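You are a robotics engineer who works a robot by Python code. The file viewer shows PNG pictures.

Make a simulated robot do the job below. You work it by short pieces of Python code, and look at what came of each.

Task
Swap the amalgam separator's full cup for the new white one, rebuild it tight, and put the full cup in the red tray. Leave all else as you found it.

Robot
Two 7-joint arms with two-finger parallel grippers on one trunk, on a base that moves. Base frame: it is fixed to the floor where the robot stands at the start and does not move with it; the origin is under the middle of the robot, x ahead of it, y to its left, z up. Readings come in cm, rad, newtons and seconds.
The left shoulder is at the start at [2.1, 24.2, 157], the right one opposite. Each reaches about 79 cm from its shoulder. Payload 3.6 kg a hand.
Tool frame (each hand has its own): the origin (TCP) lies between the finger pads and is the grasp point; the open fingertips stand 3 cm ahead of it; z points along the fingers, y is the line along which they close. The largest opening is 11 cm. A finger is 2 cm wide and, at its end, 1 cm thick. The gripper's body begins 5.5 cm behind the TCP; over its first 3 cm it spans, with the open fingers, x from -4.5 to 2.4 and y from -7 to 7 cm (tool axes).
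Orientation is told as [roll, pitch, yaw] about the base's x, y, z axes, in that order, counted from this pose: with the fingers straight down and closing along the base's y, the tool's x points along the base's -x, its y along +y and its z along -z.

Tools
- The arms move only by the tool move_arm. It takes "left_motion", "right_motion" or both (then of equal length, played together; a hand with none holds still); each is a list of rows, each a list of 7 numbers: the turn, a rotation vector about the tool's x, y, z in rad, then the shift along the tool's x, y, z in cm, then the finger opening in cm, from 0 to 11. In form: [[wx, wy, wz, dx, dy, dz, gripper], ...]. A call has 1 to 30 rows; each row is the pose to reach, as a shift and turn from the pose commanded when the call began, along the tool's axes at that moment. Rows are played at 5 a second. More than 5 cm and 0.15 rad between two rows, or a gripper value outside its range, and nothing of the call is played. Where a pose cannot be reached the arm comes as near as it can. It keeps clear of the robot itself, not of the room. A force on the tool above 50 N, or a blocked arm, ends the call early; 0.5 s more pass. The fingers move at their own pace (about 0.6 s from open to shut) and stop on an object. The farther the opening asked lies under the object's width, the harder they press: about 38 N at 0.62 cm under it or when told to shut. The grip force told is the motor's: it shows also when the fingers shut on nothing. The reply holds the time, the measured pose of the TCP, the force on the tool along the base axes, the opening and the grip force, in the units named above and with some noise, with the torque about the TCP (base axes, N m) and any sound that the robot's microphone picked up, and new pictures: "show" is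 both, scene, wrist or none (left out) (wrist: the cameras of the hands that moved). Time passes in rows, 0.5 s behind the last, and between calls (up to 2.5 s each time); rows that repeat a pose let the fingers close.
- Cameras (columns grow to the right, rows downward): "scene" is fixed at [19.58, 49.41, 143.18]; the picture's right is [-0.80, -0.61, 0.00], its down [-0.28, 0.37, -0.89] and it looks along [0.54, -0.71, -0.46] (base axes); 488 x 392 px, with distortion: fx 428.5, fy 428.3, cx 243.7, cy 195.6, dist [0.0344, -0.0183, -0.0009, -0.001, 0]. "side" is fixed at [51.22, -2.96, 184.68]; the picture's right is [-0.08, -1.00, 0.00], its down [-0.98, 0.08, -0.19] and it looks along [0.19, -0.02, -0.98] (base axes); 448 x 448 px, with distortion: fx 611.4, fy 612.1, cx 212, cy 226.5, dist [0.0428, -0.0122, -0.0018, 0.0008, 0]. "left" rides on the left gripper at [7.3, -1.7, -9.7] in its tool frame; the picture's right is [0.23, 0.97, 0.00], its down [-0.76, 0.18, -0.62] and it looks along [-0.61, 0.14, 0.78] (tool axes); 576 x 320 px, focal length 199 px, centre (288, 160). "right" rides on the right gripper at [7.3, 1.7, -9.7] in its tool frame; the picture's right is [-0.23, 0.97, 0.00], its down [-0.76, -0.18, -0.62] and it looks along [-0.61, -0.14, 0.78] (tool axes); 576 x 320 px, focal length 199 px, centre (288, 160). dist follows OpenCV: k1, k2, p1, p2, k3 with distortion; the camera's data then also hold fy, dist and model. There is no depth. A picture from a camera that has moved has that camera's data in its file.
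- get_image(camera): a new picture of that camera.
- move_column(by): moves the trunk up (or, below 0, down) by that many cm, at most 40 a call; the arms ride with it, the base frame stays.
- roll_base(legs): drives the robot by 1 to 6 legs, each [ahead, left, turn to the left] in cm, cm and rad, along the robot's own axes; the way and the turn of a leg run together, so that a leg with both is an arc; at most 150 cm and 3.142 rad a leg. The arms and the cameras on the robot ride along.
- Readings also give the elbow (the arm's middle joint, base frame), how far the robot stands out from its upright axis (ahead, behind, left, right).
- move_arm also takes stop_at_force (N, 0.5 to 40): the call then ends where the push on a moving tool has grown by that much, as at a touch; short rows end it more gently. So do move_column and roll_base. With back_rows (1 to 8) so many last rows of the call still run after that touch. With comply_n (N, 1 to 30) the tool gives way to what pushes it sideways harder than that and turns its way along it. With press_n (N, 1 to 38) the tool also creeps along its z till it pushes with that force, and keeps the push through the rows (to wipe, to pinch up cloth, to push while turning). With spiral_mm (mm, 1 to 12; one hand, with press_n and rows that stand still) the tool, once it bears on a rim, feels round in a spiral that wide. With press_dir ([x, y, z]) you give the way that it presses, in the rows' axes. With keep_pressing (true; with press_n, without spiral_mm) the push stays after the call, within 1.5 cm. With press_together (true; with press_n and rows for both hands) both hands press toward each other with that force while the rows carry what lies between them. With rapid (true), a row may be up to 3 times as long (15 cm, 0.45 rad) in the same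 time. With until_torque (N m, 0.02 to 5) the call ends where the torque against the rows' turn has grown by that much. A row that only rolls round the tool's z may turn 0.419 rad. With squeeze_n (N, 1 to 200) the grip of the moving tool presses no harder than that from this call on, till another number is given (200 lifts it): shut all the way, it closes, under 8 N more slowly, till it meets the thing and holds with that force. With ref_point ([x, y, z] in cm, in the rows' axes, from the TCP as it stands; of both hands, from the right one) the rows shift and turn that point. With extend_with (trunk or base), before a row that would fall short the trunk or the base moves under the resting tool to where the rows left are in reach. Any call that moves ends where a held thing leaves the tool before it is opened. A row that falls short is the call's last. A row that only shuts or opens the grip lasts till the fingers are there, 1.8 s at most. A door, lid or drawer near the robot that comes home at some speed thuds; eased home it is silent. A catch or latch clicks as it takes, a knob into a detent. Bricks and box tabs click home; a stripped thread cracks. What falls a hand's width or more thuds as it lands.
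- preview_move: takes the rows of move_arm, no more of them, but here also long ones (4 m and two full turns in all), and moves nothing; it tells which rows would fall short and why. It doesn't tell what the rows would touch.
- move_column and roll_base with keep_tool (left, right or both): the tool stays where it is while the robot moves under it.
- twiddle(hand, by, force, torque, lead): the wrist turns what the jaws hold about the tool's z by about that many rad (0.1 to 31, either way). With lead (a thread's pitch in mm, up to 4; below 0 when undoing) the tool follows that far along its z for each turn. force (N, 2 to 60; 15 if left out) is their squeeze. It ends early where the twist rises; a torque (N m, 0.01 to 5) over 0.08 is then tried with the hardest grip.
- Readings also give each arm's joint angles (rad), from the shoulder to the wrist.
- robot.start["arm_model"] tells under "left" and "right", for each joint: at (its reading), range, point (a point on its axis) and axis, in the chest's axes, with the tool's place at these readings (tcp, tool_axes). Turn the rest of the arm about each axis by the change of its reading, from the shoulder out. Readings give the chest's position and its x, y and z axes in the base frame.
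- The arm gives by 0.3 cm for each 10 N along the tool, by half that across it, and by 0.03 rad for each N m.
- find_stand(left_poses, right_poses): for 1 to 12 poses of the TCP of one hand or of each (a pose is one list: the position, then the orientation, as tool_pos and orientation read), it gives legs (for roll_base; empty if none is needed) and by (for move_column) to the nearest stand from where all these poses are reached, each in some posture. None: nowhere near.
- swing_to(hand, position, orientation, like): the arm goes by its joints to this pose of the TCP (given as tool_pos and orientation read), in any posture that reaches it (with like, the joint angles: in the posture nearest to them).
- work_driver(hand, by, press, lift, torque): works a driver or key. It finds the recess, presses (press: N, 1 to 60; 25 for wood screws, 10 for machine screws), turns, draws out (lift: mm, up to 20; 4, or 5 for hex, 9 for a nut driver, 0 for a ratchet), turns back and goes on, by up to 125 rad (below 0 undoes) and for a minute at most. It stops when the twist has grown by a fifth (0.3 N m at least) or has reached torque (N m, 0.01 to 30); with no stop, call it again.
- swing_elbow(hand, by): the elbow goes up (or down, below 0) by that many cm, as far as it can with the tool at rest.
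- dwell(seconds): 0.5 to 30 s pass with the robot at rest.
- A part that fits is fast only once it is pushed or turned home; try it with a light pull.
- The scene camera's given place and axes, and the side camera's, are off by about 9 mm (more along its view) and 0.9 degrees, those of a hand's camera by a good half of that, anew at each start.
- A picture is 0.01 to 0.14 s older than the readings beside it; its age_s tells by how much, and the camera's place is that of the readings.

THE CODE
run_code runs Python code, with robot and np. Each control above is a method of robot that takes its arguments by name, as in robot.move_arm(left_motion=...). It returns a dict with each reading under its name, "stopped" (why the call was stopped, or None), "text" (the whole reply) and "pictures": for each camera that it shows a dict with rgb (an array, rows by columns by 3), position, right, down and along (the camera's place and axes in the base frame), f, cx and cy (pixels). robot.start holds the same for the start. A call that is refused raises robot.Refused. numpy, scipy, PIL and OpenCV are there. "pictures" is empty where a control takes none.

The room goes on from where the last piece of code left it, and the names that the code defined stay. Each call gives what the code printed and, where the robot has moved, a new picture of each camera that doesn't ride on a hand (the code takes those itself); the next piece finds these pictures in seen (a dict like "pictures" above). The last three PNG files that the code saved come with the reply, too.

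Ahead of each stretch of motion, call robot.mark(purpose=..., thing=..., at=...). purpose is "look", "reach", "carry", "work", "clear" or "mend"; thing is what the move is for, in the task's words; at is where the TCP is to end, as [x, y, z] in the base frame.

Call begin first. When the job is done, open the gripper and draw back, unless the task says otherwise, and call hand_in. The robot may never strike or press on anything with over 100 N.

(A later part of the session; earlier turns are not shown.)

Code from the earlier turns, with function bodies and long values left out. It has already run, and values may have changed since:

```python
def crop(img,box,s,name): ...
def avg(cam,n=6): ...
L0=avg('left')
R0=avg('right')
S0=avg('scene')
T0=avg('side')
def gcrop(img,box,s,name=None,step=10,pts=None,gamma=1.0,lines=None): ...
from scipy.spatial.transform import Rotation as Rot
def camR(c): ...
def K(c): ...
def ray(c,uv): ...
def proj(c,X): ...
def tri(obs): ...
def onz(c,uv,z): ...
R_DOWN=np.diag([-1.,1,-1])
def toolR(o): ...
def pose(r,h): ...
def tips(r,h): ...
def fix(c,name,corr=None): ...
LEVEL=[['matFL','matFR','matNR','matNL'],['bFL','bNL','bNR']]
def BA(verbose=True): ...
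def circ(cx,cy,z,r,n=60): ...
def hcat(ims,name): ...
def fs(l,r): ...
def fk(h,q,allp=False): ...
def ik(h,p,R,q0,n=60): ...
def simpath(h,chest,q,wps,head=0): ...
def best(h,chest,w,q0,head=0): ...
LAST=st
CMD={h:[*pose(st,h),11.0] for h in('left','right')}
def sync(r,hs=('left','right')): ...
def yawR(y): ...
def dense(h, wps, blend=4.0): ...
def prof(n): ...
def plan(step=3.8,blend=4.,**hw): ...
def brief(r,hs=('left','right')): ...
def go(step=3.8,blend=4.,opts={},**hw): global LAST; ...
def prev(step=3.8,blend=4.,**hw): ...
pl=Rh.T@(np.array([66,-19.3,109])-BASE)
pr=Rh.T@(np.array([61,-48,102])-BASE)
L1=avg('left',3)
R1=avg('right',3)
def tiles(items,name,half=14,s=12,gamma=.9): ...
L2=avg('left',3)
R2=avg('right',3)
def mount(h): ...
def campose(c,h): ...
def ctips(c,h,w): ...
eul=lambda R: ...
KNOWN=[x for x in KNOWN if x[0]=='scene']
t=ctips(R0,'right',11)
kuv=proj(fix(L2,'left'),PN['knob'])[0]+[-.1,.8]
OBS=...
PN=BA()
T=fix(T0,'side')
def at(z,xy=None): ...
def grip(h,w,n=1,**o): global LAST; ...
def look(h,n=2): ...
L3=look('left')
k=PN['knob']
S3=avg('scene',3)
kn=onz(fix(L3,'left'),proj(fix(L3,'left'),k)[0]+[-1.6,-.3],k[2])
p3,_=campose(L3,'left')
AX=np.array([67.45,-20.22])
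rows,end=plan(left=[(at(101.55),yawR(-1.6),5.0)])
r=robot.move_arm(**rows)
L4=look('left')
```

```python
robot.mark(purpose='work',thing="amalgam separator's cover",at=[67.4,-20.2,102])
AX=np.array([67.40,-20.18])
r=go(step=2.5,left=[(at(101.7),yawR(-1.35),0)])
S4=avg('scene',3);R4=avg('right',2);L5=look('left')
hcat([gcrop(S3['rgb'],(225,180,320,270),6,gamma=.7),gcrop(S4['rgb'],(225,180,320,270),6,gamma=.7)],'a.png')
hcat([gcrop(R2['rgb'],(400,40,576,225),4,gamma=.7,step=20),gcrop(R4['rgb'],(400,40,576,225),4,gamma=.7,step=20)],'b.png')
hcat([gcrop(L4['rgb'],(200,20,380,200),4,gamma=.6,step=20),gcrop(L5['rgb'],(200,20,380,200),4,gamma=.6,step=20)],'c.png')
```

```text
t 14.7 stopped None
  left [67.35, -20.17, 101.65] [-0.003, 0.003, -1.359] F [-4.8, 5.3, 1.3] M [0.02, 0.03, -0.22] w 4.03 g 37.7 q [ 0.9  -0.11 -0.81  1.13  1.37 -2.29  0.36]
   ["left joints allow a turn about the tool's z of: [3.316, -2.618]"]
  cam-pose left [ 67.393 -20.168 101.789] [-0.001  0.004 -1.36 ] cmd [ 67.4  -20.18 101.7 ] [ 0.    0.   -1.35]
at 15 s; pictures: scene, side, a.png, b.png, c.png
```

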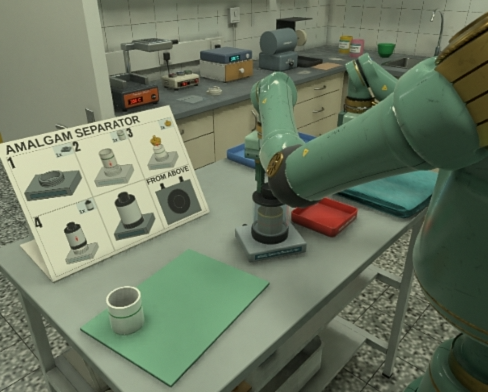

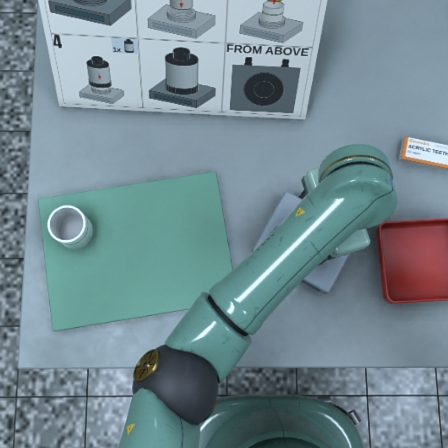

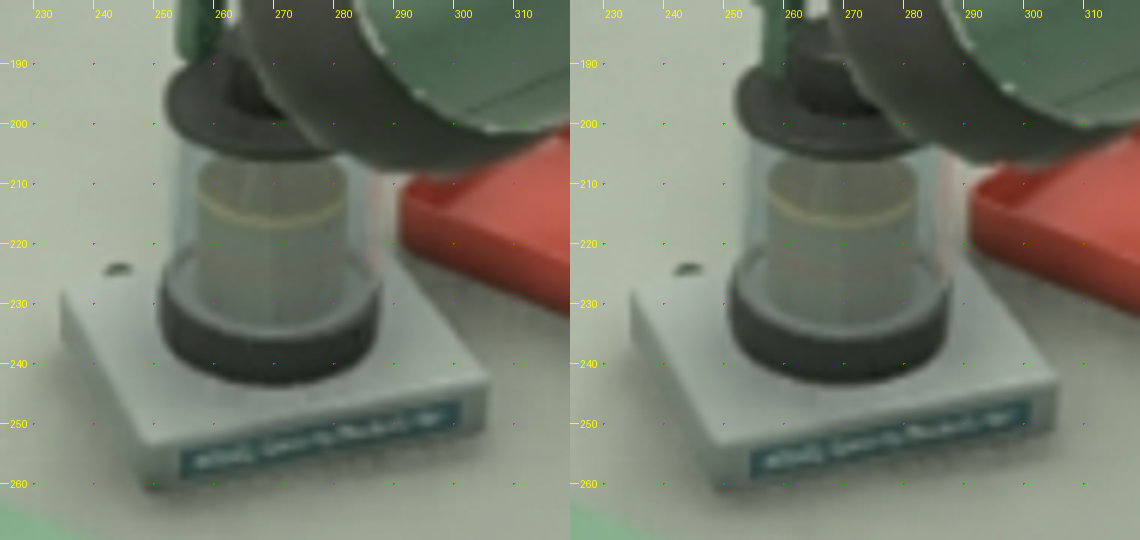

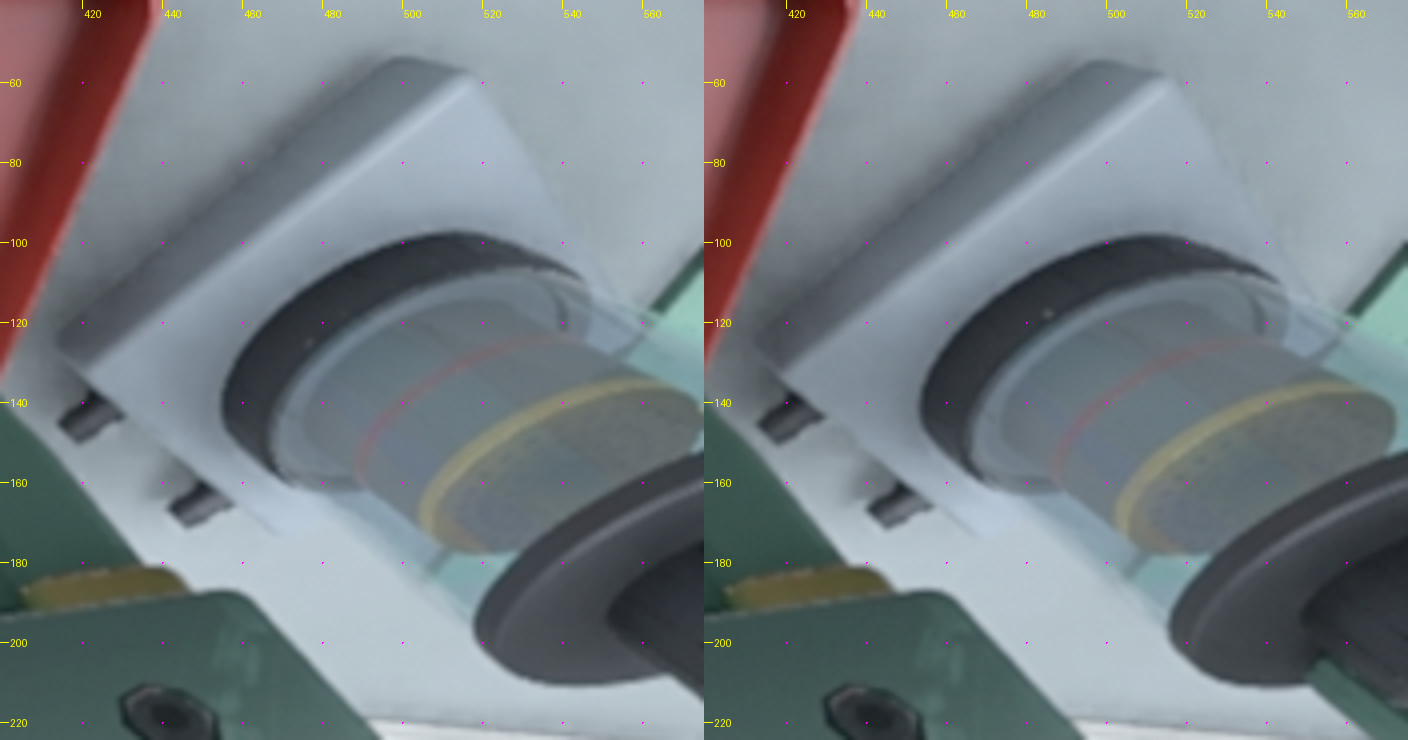

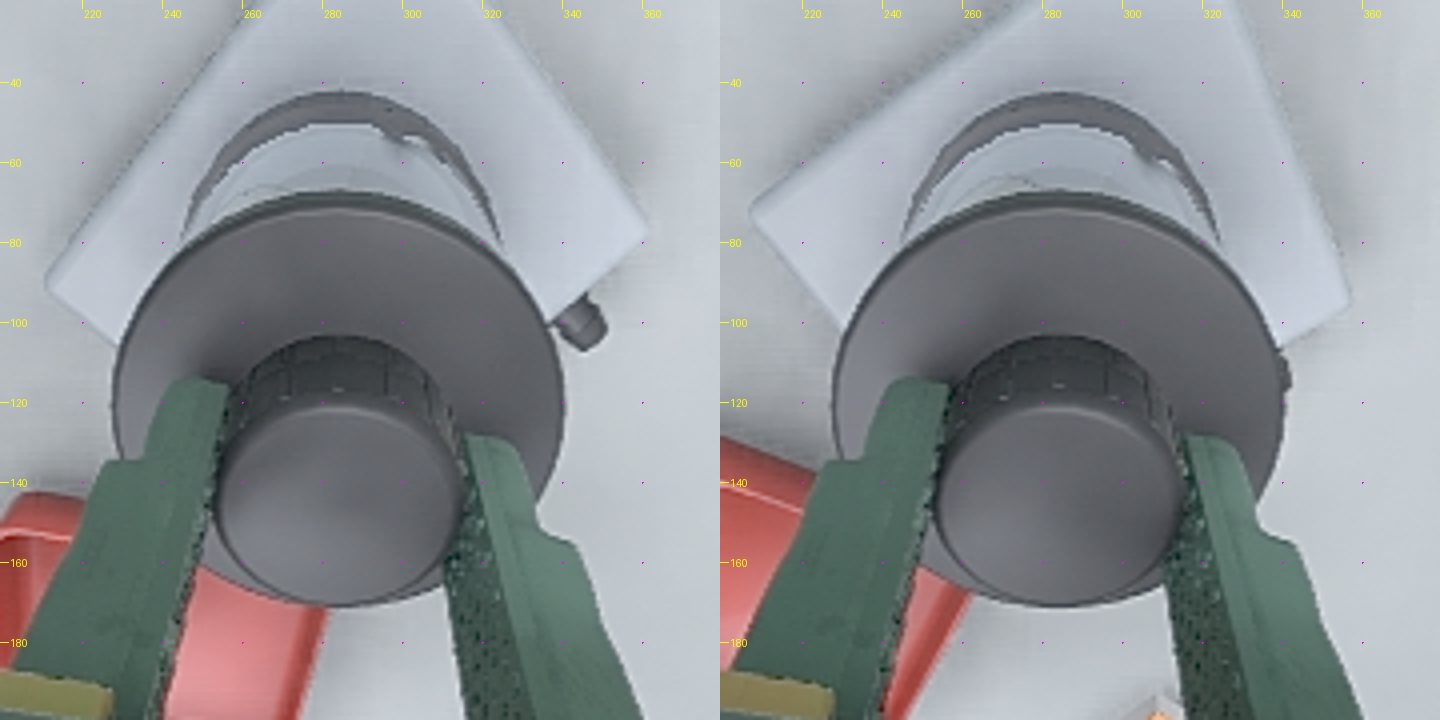

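```python
AX=np.array([67.33,-20.10])
r=go(step=4.3,left=[(at(101.76),yawR(-1.0),0),(at(101.86),yawR(1.1),0)])
L6=look('left')
gcrop(L6['rgb'],(100,0,480,220),3,'a.png',gamma=.7,step=0)
```

```text
t 18.8 stopped None
  left [67.47, -20.09, 101.71] [0.001, 0.002, 1.102] F [-2.2, 4.4, 5.1] M [-0.04, 0.02, -0.03] w 4.03 g 37.7 q [ 0.77 -0.25 -0.51  1.15  1.1  -2.43  2.71]
   ["left joints allow a turn about the tool's z of: [5.76, -0.349]"]
  cam-pose left [ 67.376 -19.976 101.896] [-0.001  0.002  1.099] cmd [ 67.33 -20.1  101.86] [0.  0.  1.1]
at 19 s; pictures: scene, side, a.png
```

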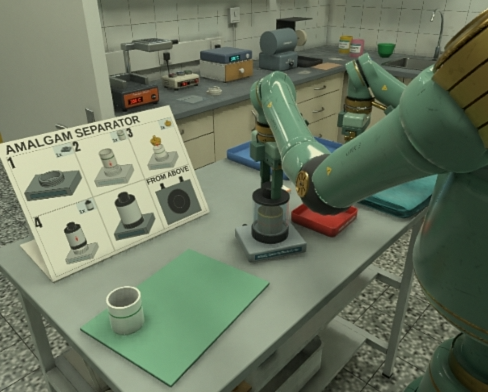

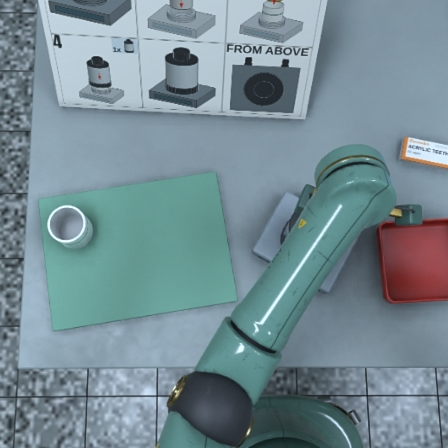

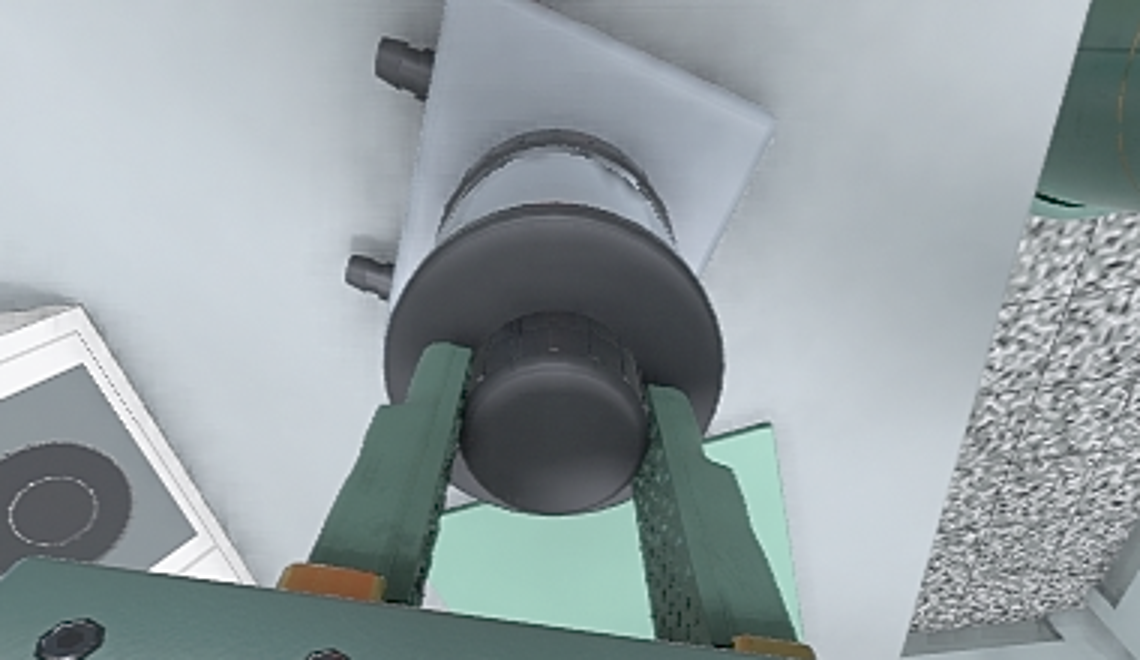

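```python
R6=avg('right',2);S6=avg('scene',3)
r=robot.twiddle(hand='left',by=-12,force=25,lead=-4); brief(r,['left']); LAST=r
L7=look('left');R7=avg('right',2);S7=avg('scene',3)
hcat([gcrop(x['rgb'],(235,170,310,265),6,gamma=.7) for x in(S0,S6,S7)],'a.png')
hcat([gcrop(x['rgb'],(400,40,576,225),4,gamma=.7,step=20) for x in(R6,R7)],'b.png')
gcrop(L7['rgb'],(100,0,480,220),3,'c.png',gamma=.7,step=0)
```

```text
t 53.6 stopped it has come off its thread and is still held
  left [67.42, -20.09, 103.05] [0.001, 0.002, 0.551] F [-1.0, 0.4, -0.6] M [-0.02, 0.01, -0.02] w 4.1 g 22.2 q [ 1.25  0.07 -1.43  1.17  1.78 -1.85  2.3 ]
   ['fingers rolled: -12.008', 'strokes: 5']
  cam-pose left [ 67.448 -20.067 103.141] [0.002 0.002 0.546] cmd [ 67.33 -20.1  101.86] [0.  0.  1.1]
at 54 s; pictures: scene, side, a.png, b.png, c.png
```

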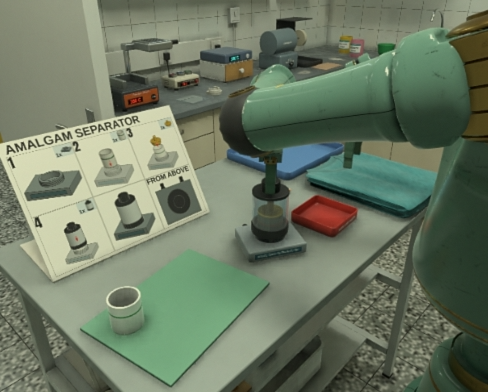

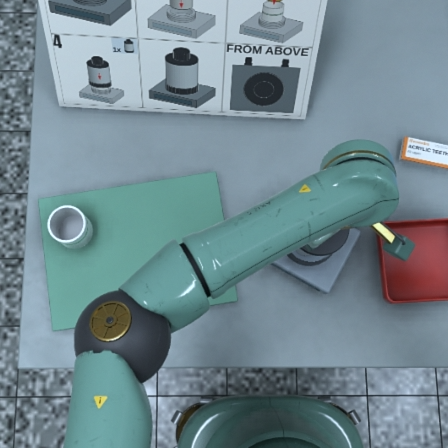

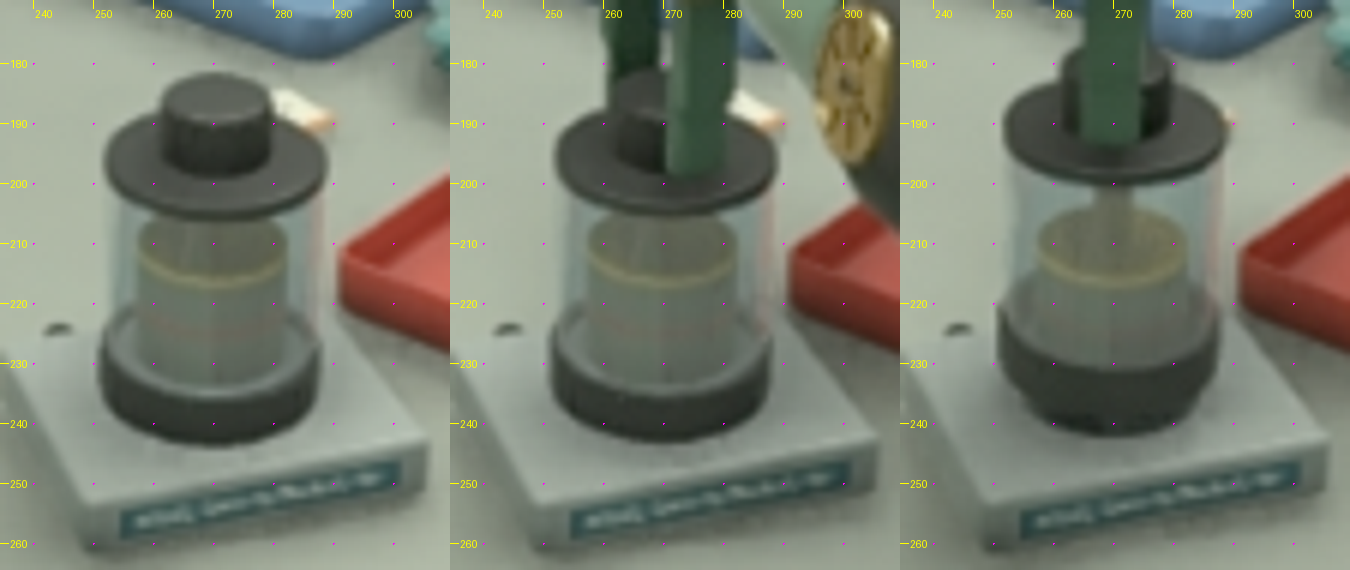

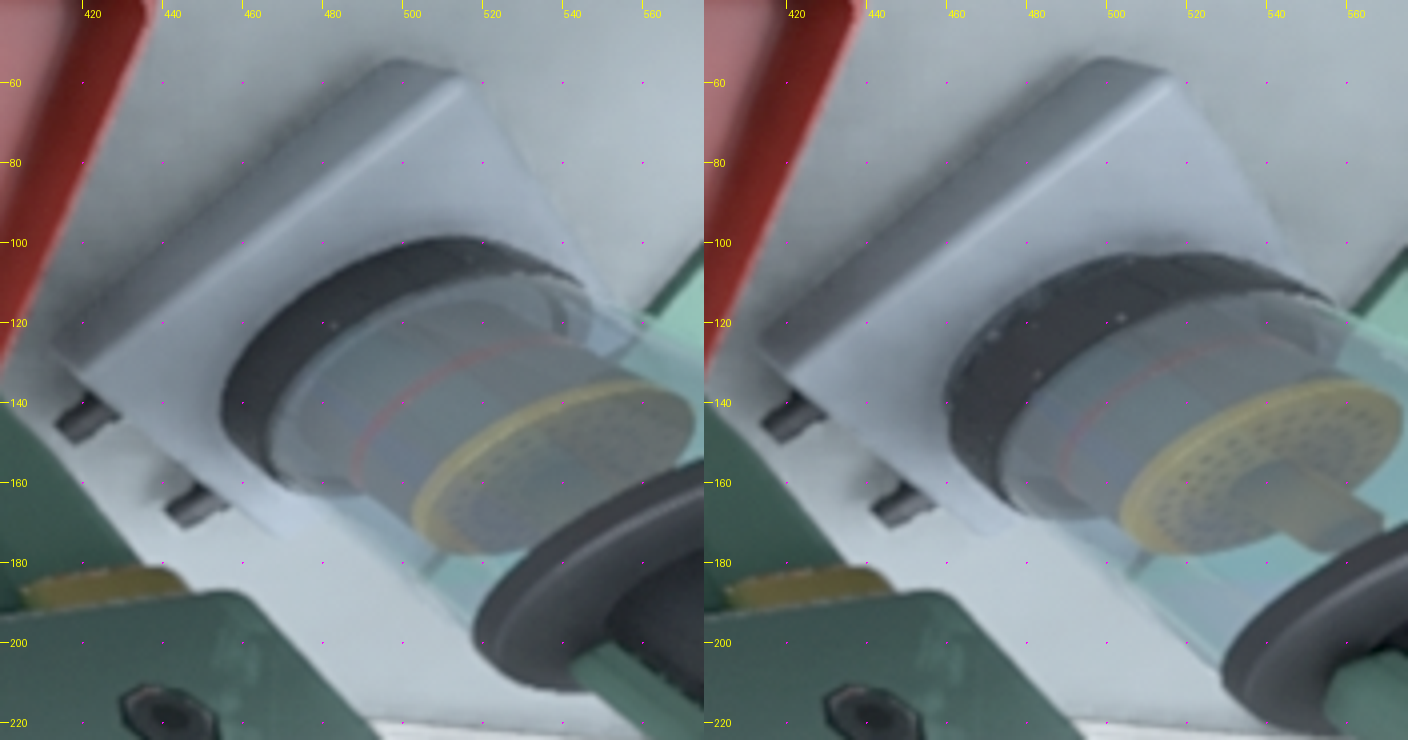

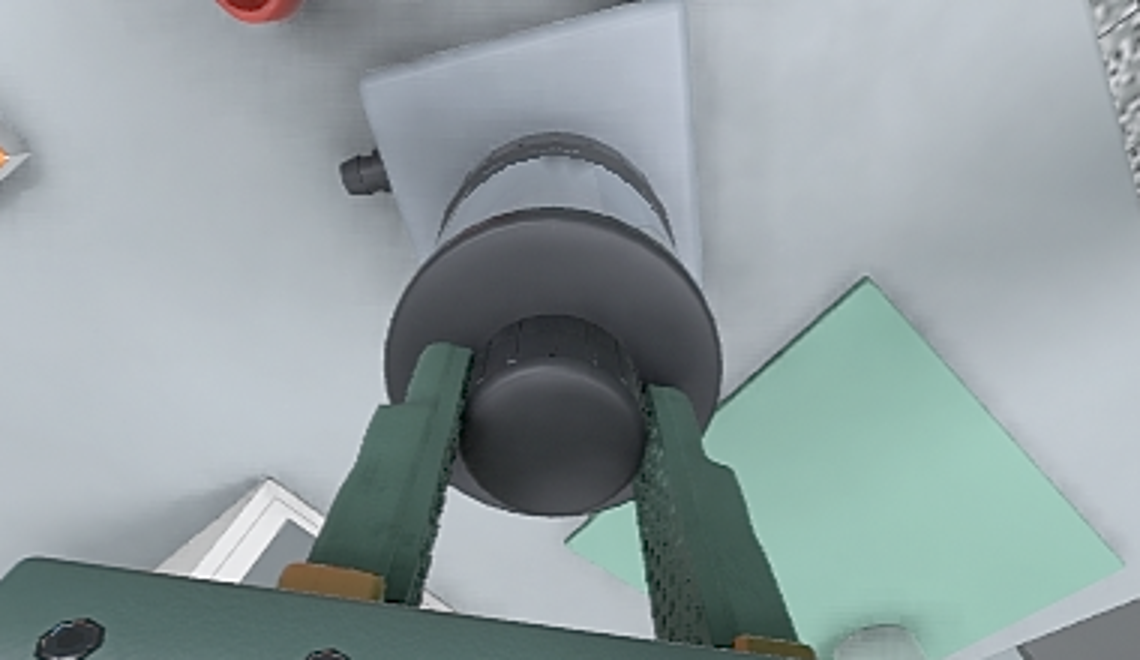

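```python
def resync(h,r,c):
    p,R=pose(r,h); p2,R2_=campose(c,h); CMD[h][0]=(p+p2)/2; CMD[h][1]=Rot.from_matrix([R,R2_]).mean().as_matrix()
resync('left',r,L7); AX=CMD['left'][0][:2].copy(); print(AX)
HP=np.array([63.5,5.5])
w=[(at(117),yawR(.55),0),([65.8,-9,113.5],yawR(.55),0),(at(106,HP),yawR(.55),0),(at(100.3,HP),yawR(.55),0)]
prev(blend=4.5,left=w)
```

```text
[ 67.434 -20.078]
15 rows: every row is in reach
at 54 s; pictures: scene, side
```

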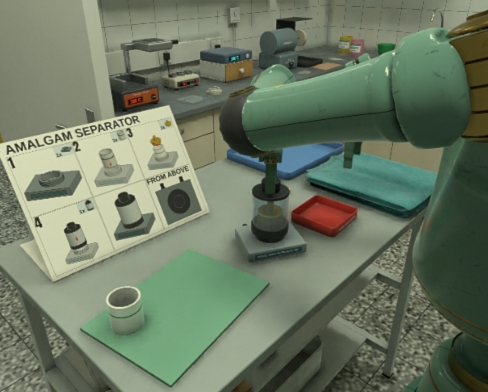

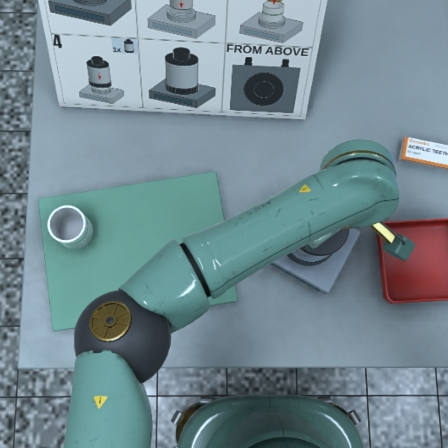

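```python
robot.mark(purpose='carry',thing="amalgam separator's cover",at=[63.5,5.5,99.5])
r=go(step=3.0,blend=4.5,left=w)
if not r['stopped']:
    r=go(step=.35,left=[(at(99.1,HP),yawR(.55),0)],opts=dict(stop_at_force=3))
L8=look('left');R8=avg('right',3);S8=avg('scene',3);T8=avg('side',3)
hcat([gcrop(S8['rgb'],(235,180,310,265),8,gamma=.7),gcrop(T8['rgb'],(265,195,350,280),8,gamma=.7)],'a.png')
gcrop(R8['rgb'],(400,40,576,225),6,'b.png',gamma=.7,step=20)
gcrop(L8['rgb'],(0,0,576,320),2,'c.png',gamma=.7,step=0)
```

```text
t 57.8 stopped None
  left [63.18, 5.36, 100.51] [0.001, 0.002, 0.551] F [0.0, -0.6, -1.2] M [0.0, 0.0, -0.01] w 4.04 g 36.7 q [ 1.05  0.84 -1.33  1.79  1.73 -1.77  2.1 ]
   ["left joints allow a turn about the tool's z of: [5.061, -0.873]"]
t 59.5 stopped stopped in row 6 (left hand): the force on the tool changed by as much as was asked; the commanded pose now lies on the row's line, as far along as the tool got
  left [63.34, 5.31, 99.4] [0.001, 0.002, 0.551] F [0.6, 0.1, -2.2] M [0.0, 0.0, 0.03] w 4.04 g 37.0 q [ 1.04  0.83 -1.33  1.76  1.7  -1.75  2.08]
   ["left joints allow a turn about the tool's z of: [5.061, -0.873]", "stopped in row 6 (left hand): the force on the tool changed by as much as was asked; the commanded pose now lies on the row's line, as far along as the tool got"]
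  cam-pose left [63.329  5.385 99.372] [0.002 0.002 0.548] cmd [63.34  5.31 99.4 ] [0.001 0.002 0.551]
at 60 s; pictures: scene, side, a.png, b.png, c.png
```

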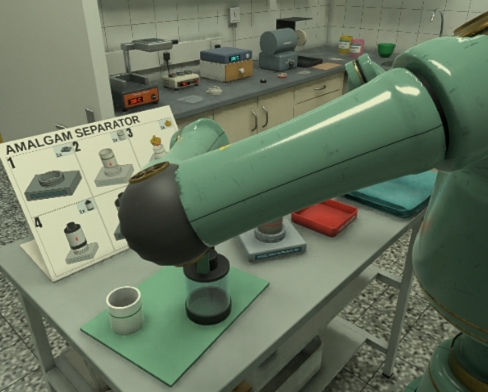

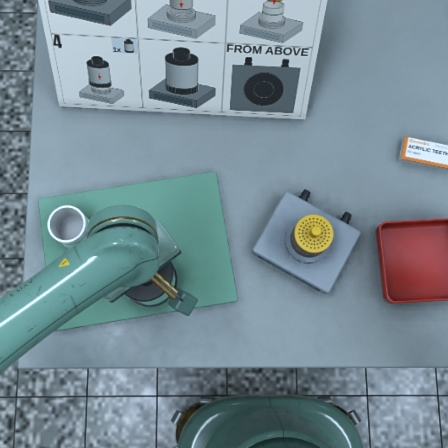

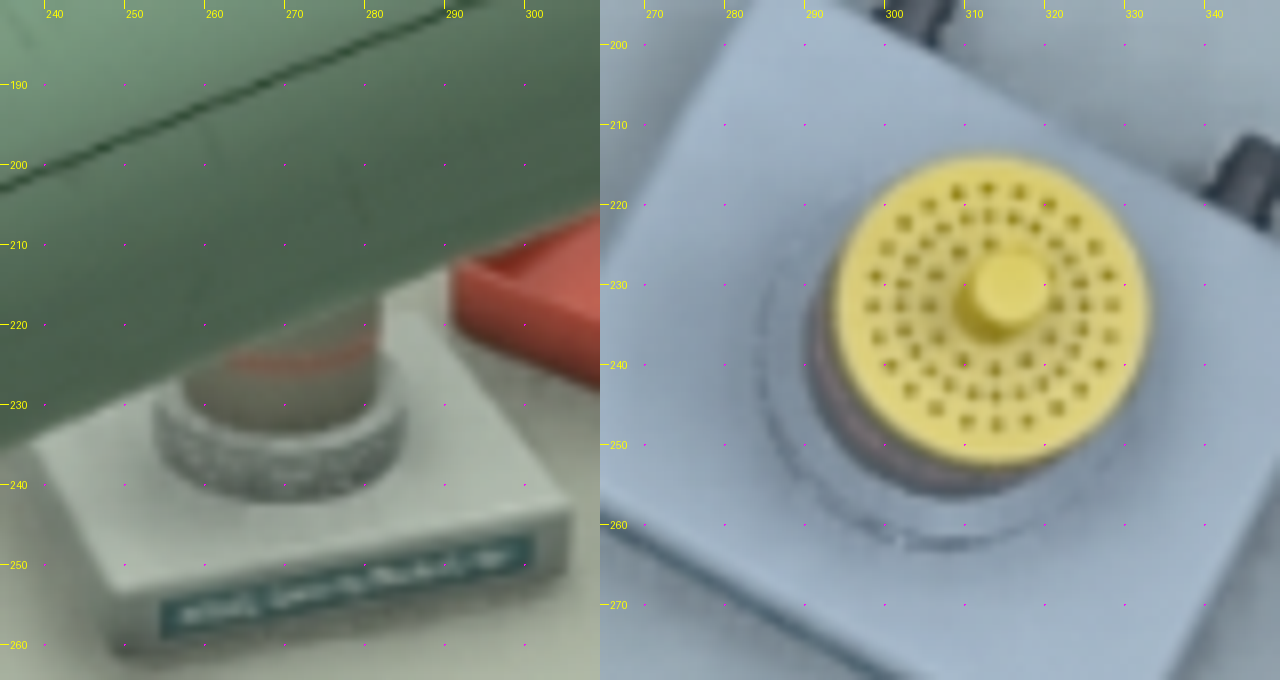

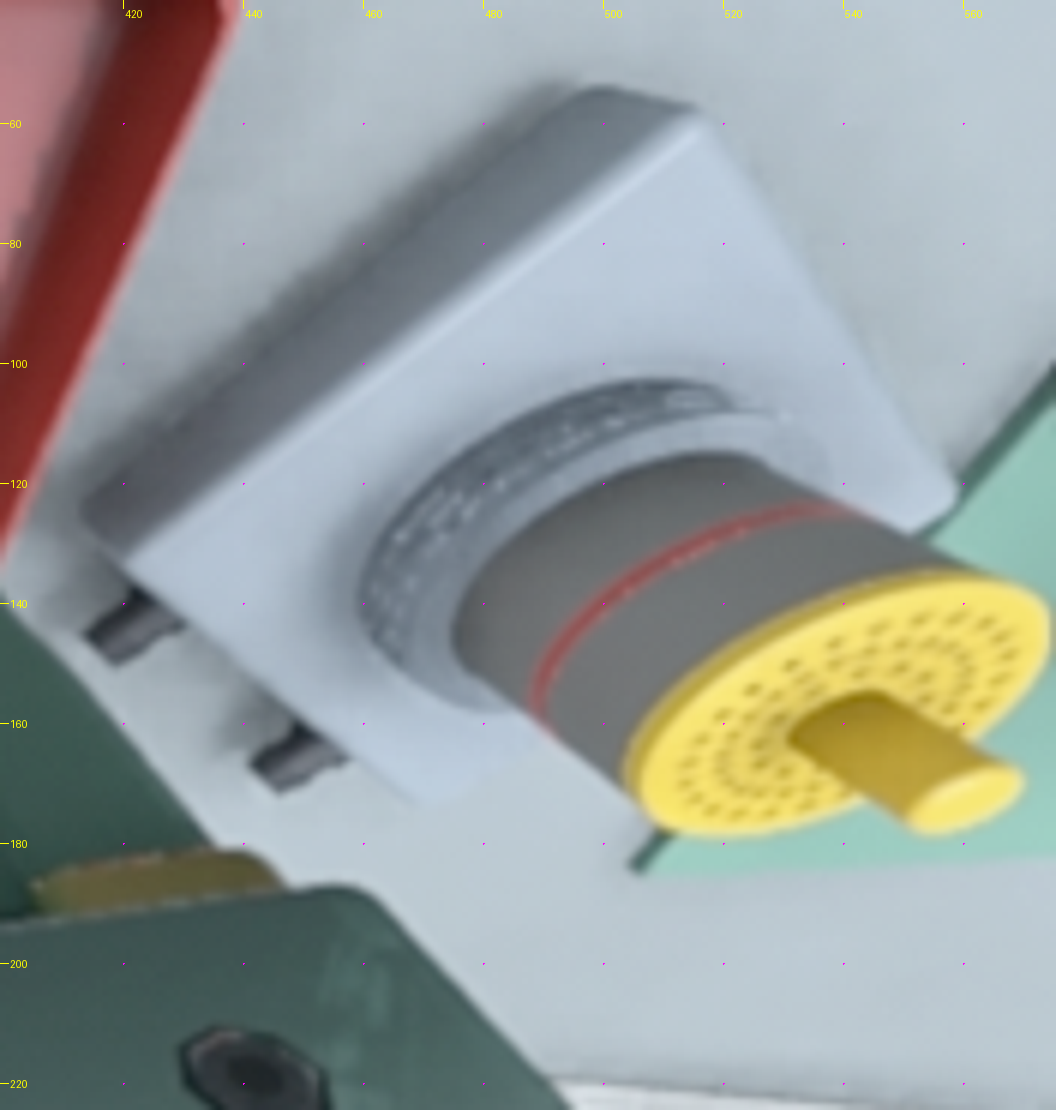

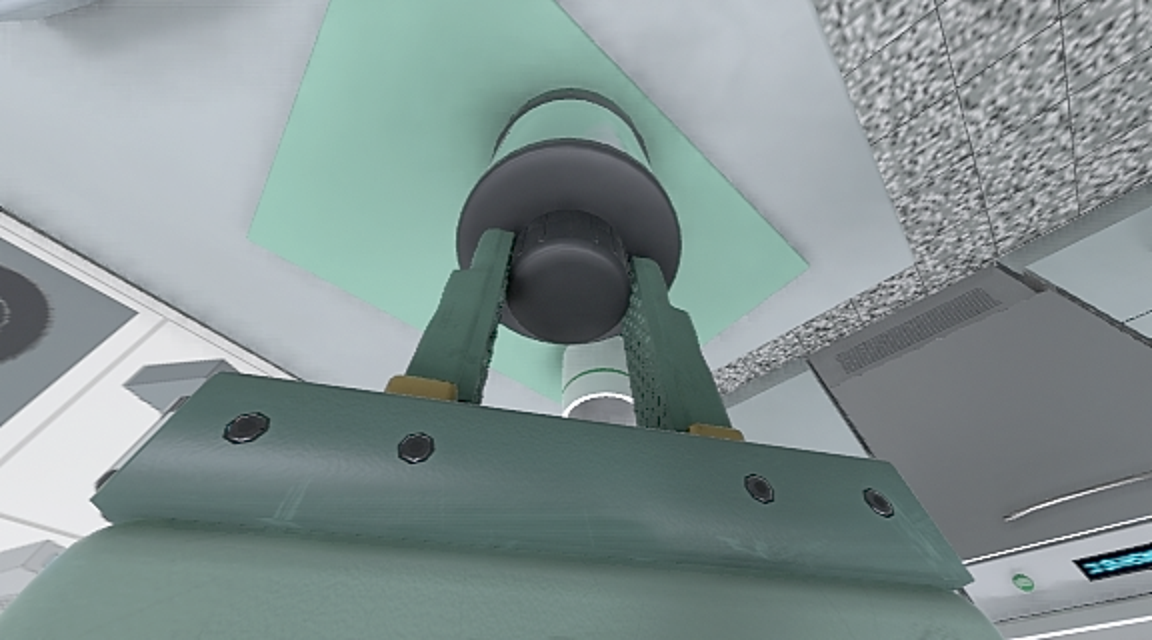

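```python
resync('left',r,L8); HPOS=CMD['left'][0].copy()
Rc=fix(R8,'right')
print('stem top',tri([(T,(315.9,230.2)),(Rc,(560.2,172.2))]))
print('disc top',tri([(T,(313.6,233.1)),(Rc,(539.5,159))]))
X=np.vstack([circ(67.48,-20.2,z,r_) for z,r_ in[(96.6,.7),(94.3,2.95),(94.3,.7),(89.1,3.7),(89.1,2.9),(87.45,3.7)]])
gcrop(R8['rgb'],(440,90,576,190),9,'a.png',gamma=.9,step=0,pts=proj(Rc,X))
gcrop(T8['rgb'],(275,205,345,275),12,'b.png',gamma=.9,step=0,pts=proj(T,X))
gcrop(S0['rgb'],(135,112,185,175),14,'c.png',gamma=1,step=0)
```

```text
stem top (array([ 67.409, -20.2  ,  96.485]), [array([-0.2,  0.6]), array([-0.8,  0.7])])
disc top (array([ 67.381, -20.213,  94.41 ]), [array([-0.1,  0.5]), array([-0.6,  0.6])])
at 60 s; pictures: a.png, b.png, c.png
```

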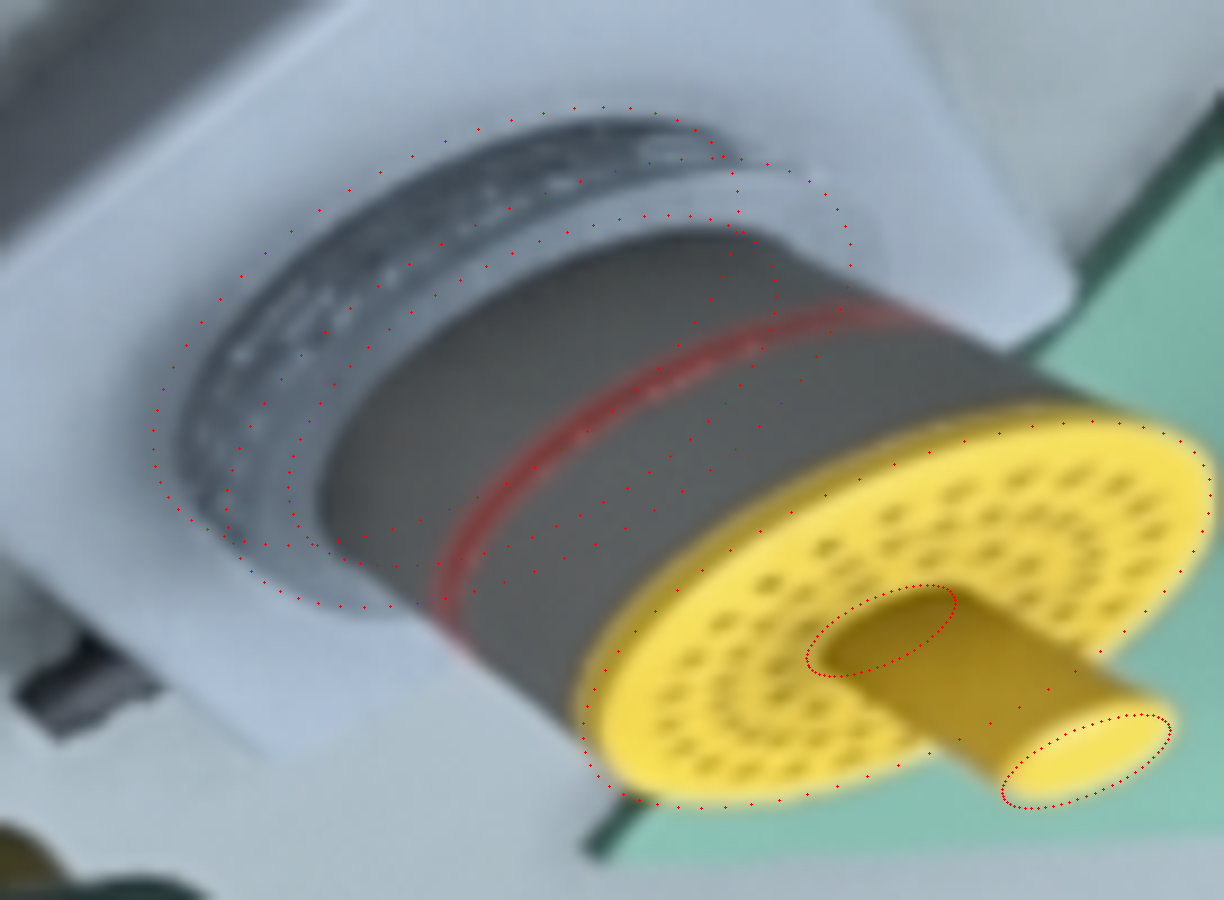

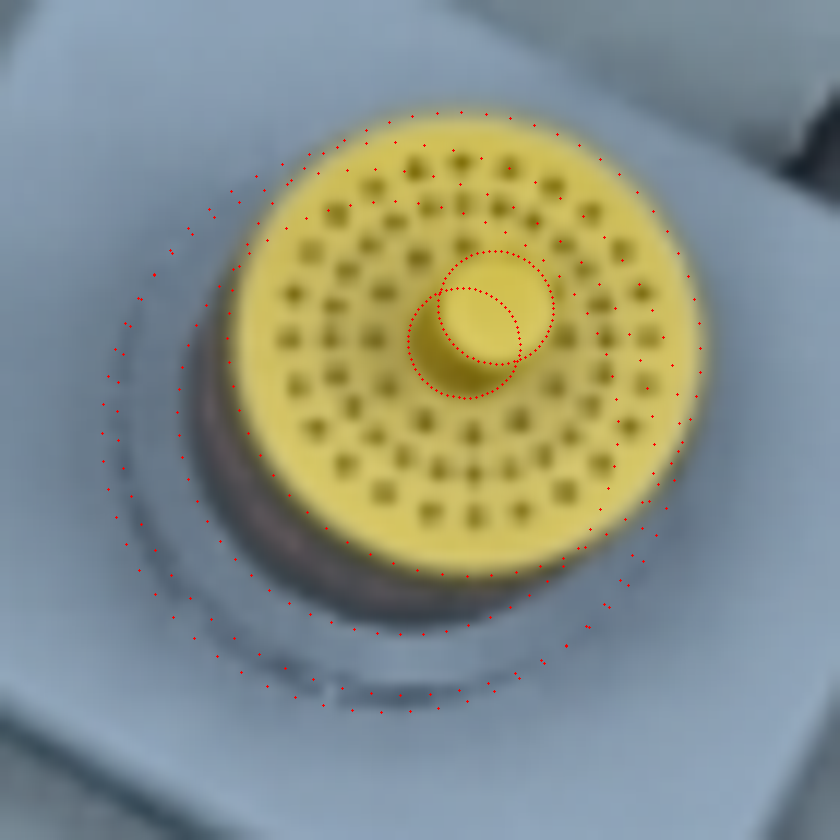

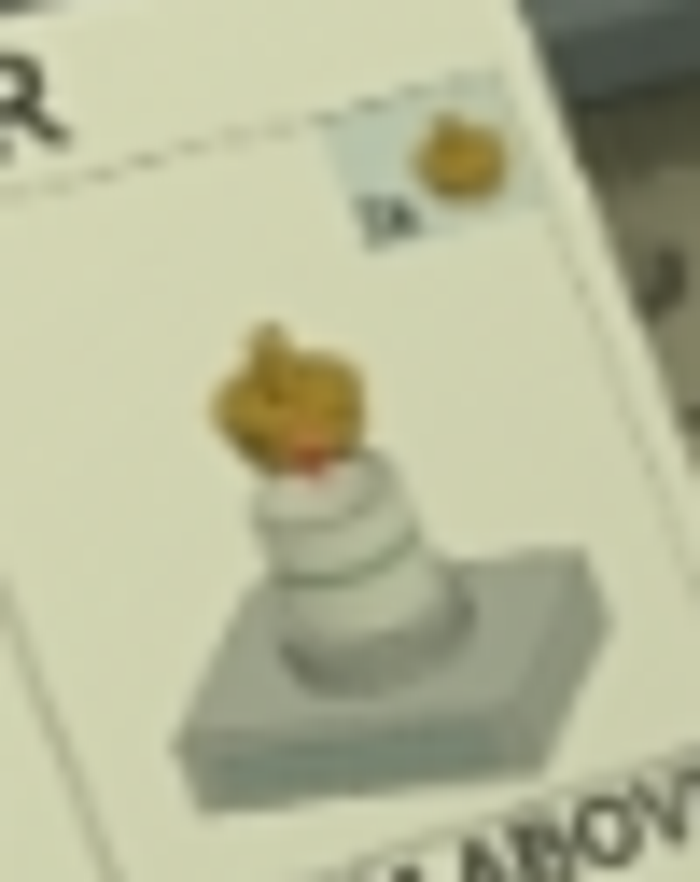

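```python
def go2(h,wps,first=None,last=None,step=3.8,blend=4.,opts={}):
    # optional first row that only opens, last row that only shuts
    global LAST
    if first is not None: CMD[h][2]=first
    rows,end=plan(step,blend,**{h:wps}); m=rows[h+'_motion']
    if first is not None: m.insert(0,[0.]*6+[first])
    if last is not None: m.append(m[-1][:6]+[last]); end[h][2]=last
    r=robot.move_arm(**rows,**opts); LAST=r; CMD[h]=end[h]
    if r['stopped']: sync(r,[h])
    brief(r,[h]); return r
robot.mark(purpose='clear',thing="amalgam separator's cover",at=[float(x) for x in HPOS])
r=grip('left',6.0)
robot.mark(purpose='reach',thing="amalgam separator's strainer",at=[67.42,-20.13,97.65])
AX=np.array([67.42,-20.13])
r=go2('left',[(at(105.5,HPOS[:2]),yawR(.5),6),(at(104),yawR(0),4),(at(97.7),yawR(0),3.5)],blend=3)
L9=look('left')
X=np.vstack([circ(*AX,z,r_) for z,r_ in[(96.5,.7),(94.3,2.9),(94.3,.7)]])
tiles([('strainer','left',L9,X)],'a.png',half=50,s=10,gamma=.8)
R9=avg('right',2);gcrop(R9['rgb'],(400,60,576,245),5,'b.png',gamma=.7,step=0)
```

```text
t 60.2 stopped None
  left [63.43, 5.53, 99.32] [0.001, 0.002, 0.551] F [0.2, 0.7, -1.2] M [0.02, 0.03, -0.03] w 5.92 g 0.0 q [ 1.04  0.83 -1.33  1.77  1.7  -1.75  2.08]
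   ['left_mean force: [-0.08, -0.01, -0.6]', 'right_mean force: [-0.5, 0.14, -0.1]', "left joints allow a turn about the tool's z of: [5.061, -0.873]"]
t 63.0 stopped None
  left [67.4, -20.1, 97.68] [-0.001, 0.001, 0.0] F [-1.0, -0.9, -0.3] M [-0.02, 0.01, 0.01] w 3.5 g 0.0 q [ 1.12  0.03 -1.38  1.06  1.62 -1.78  1.64]
   ["left joints allow a turn about the tool's z of: [4.538, -1.396]"]
  cam-pose left [ 67.376 -20.042  97.645] [-0.001  0.    -0.   ] cmd [ 67.42 -20.13  97.7 ] [0. 0. 0.]
at 63 s; pictures: scene, side, a.png, b.png
```

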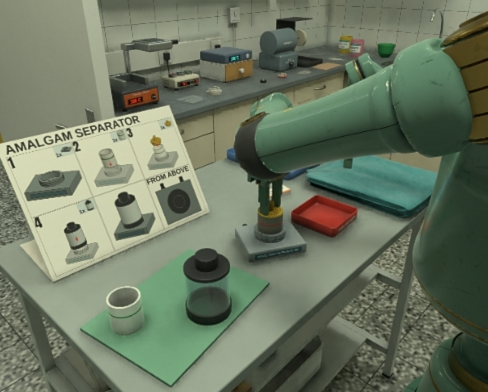

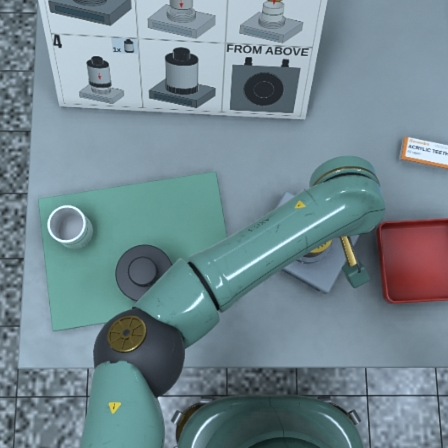

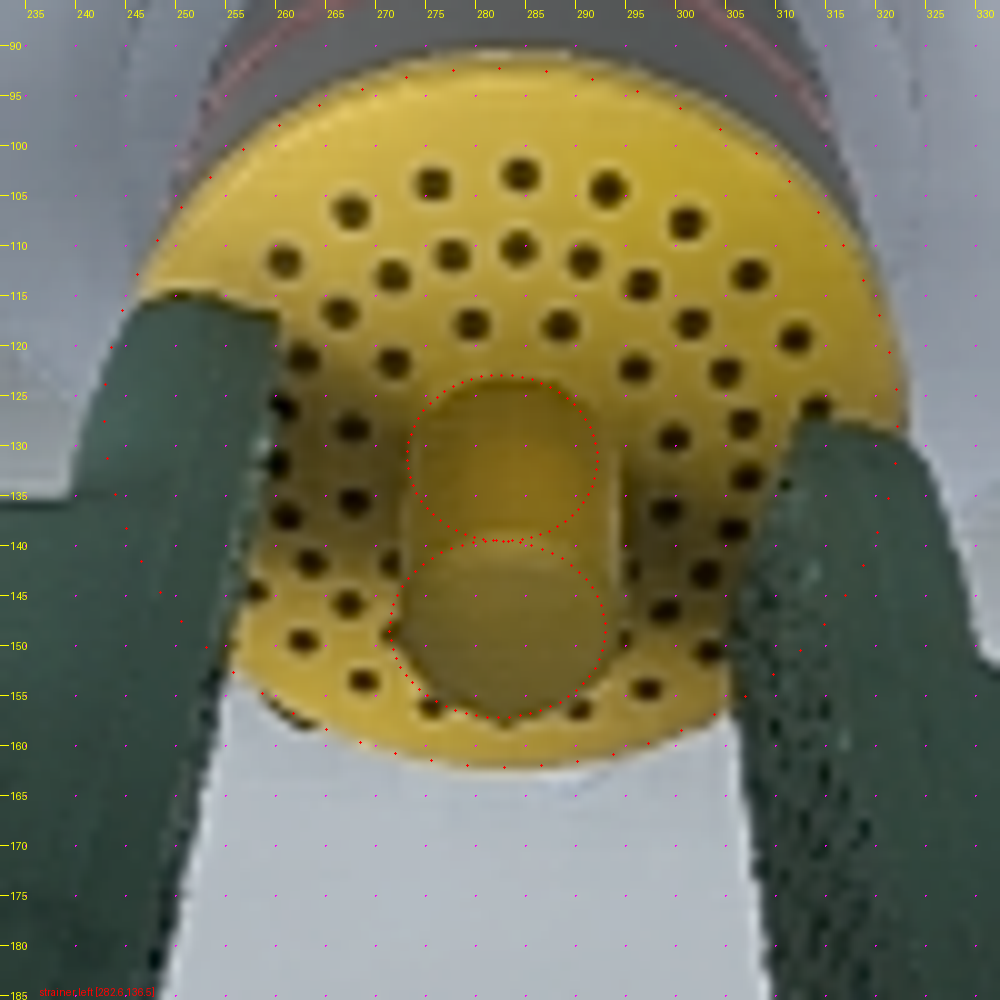

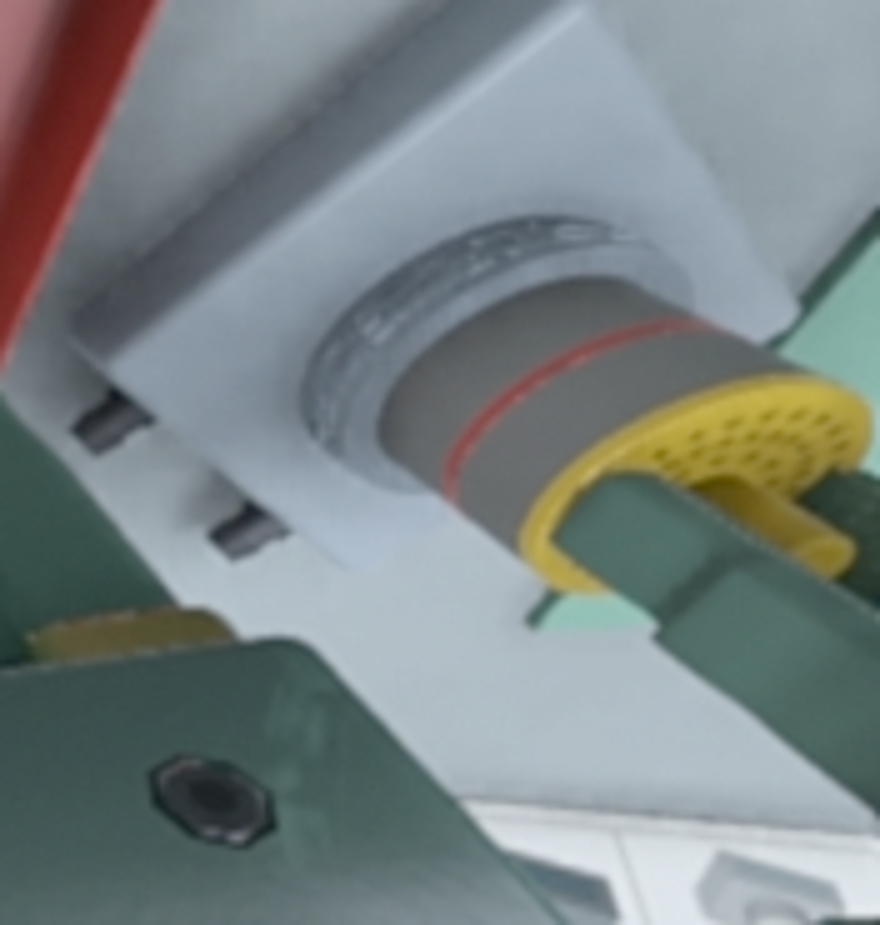

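```python
r=grip('left',0.0); L10=look('left'); rS=r
robot.mark(purpose='carry',thing="amalgam separator's strainer",at=[73.5,-2.5,91])
r=go(step=2,left=[(at(102.7),yawR(0),0)])
L11=look('left');R11=avg('right',2);S11=avg('scene',3)
hcat([gcrop(L10['rgb'],(220,30,350,180),5,gamma=.8),gcrop(L11['rgb'],(220,30,350,180),5,gamma=.8)],'a.png')
gcrop(R11['rgb'],(400,60,576,245),5,'b.png',gamma=.7,step=0)
gcrop(S11['rgb'],(235,165,310,265),9,'c.png',gamma=.7)
```

```text
t 63.6 stopped None
  left [67.44, -20.09, 97.65] [-0.001, 0.001, 0.0] F [-0.1, -0.5, 1.3] M [0.01, -0.01, -0.02] w 1.34 g 37.8 q [ 1.12  0.03 -1.38  1.05  1.61 -1.77  1.63]
   ['left_mean force: [-0.1, -0.31, 0.21]', 'right_mean force: [0.05, -0.08, 0.02]', "left joints allow a turn about the tool's z of: [4.538, -1.396]"]
  cam-pose left [ 67.418 -20.046  97.625] [-0.002  0.    -0.   ] cmd [ 67.42 -20.13  97.7 ] [0. 0. 0.]
t 64.8 stopped None
  left [67.6, -20.0, 102.89] [-0.001, -0.001, 0.002] F [0.0, -0.3, -0.9] M [0.0, 0.02, 0.01] w 1.33 g 38.2 q [ 1.21  0.06 -1.36  1.17  1.74 -1.9   1.75]
   ["left joints allow a turn about the tool's z of: [4.712, -1.222]"]
  cam-pose left [ 67.529 -20.082 103.003] [-0.003 -0.001  0.001] cmd [ 67.42 -20.13 102.7 ] [0. 0. 0.]
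at 65 s; pictures: scene, side, a.png, b.png, c.png
```

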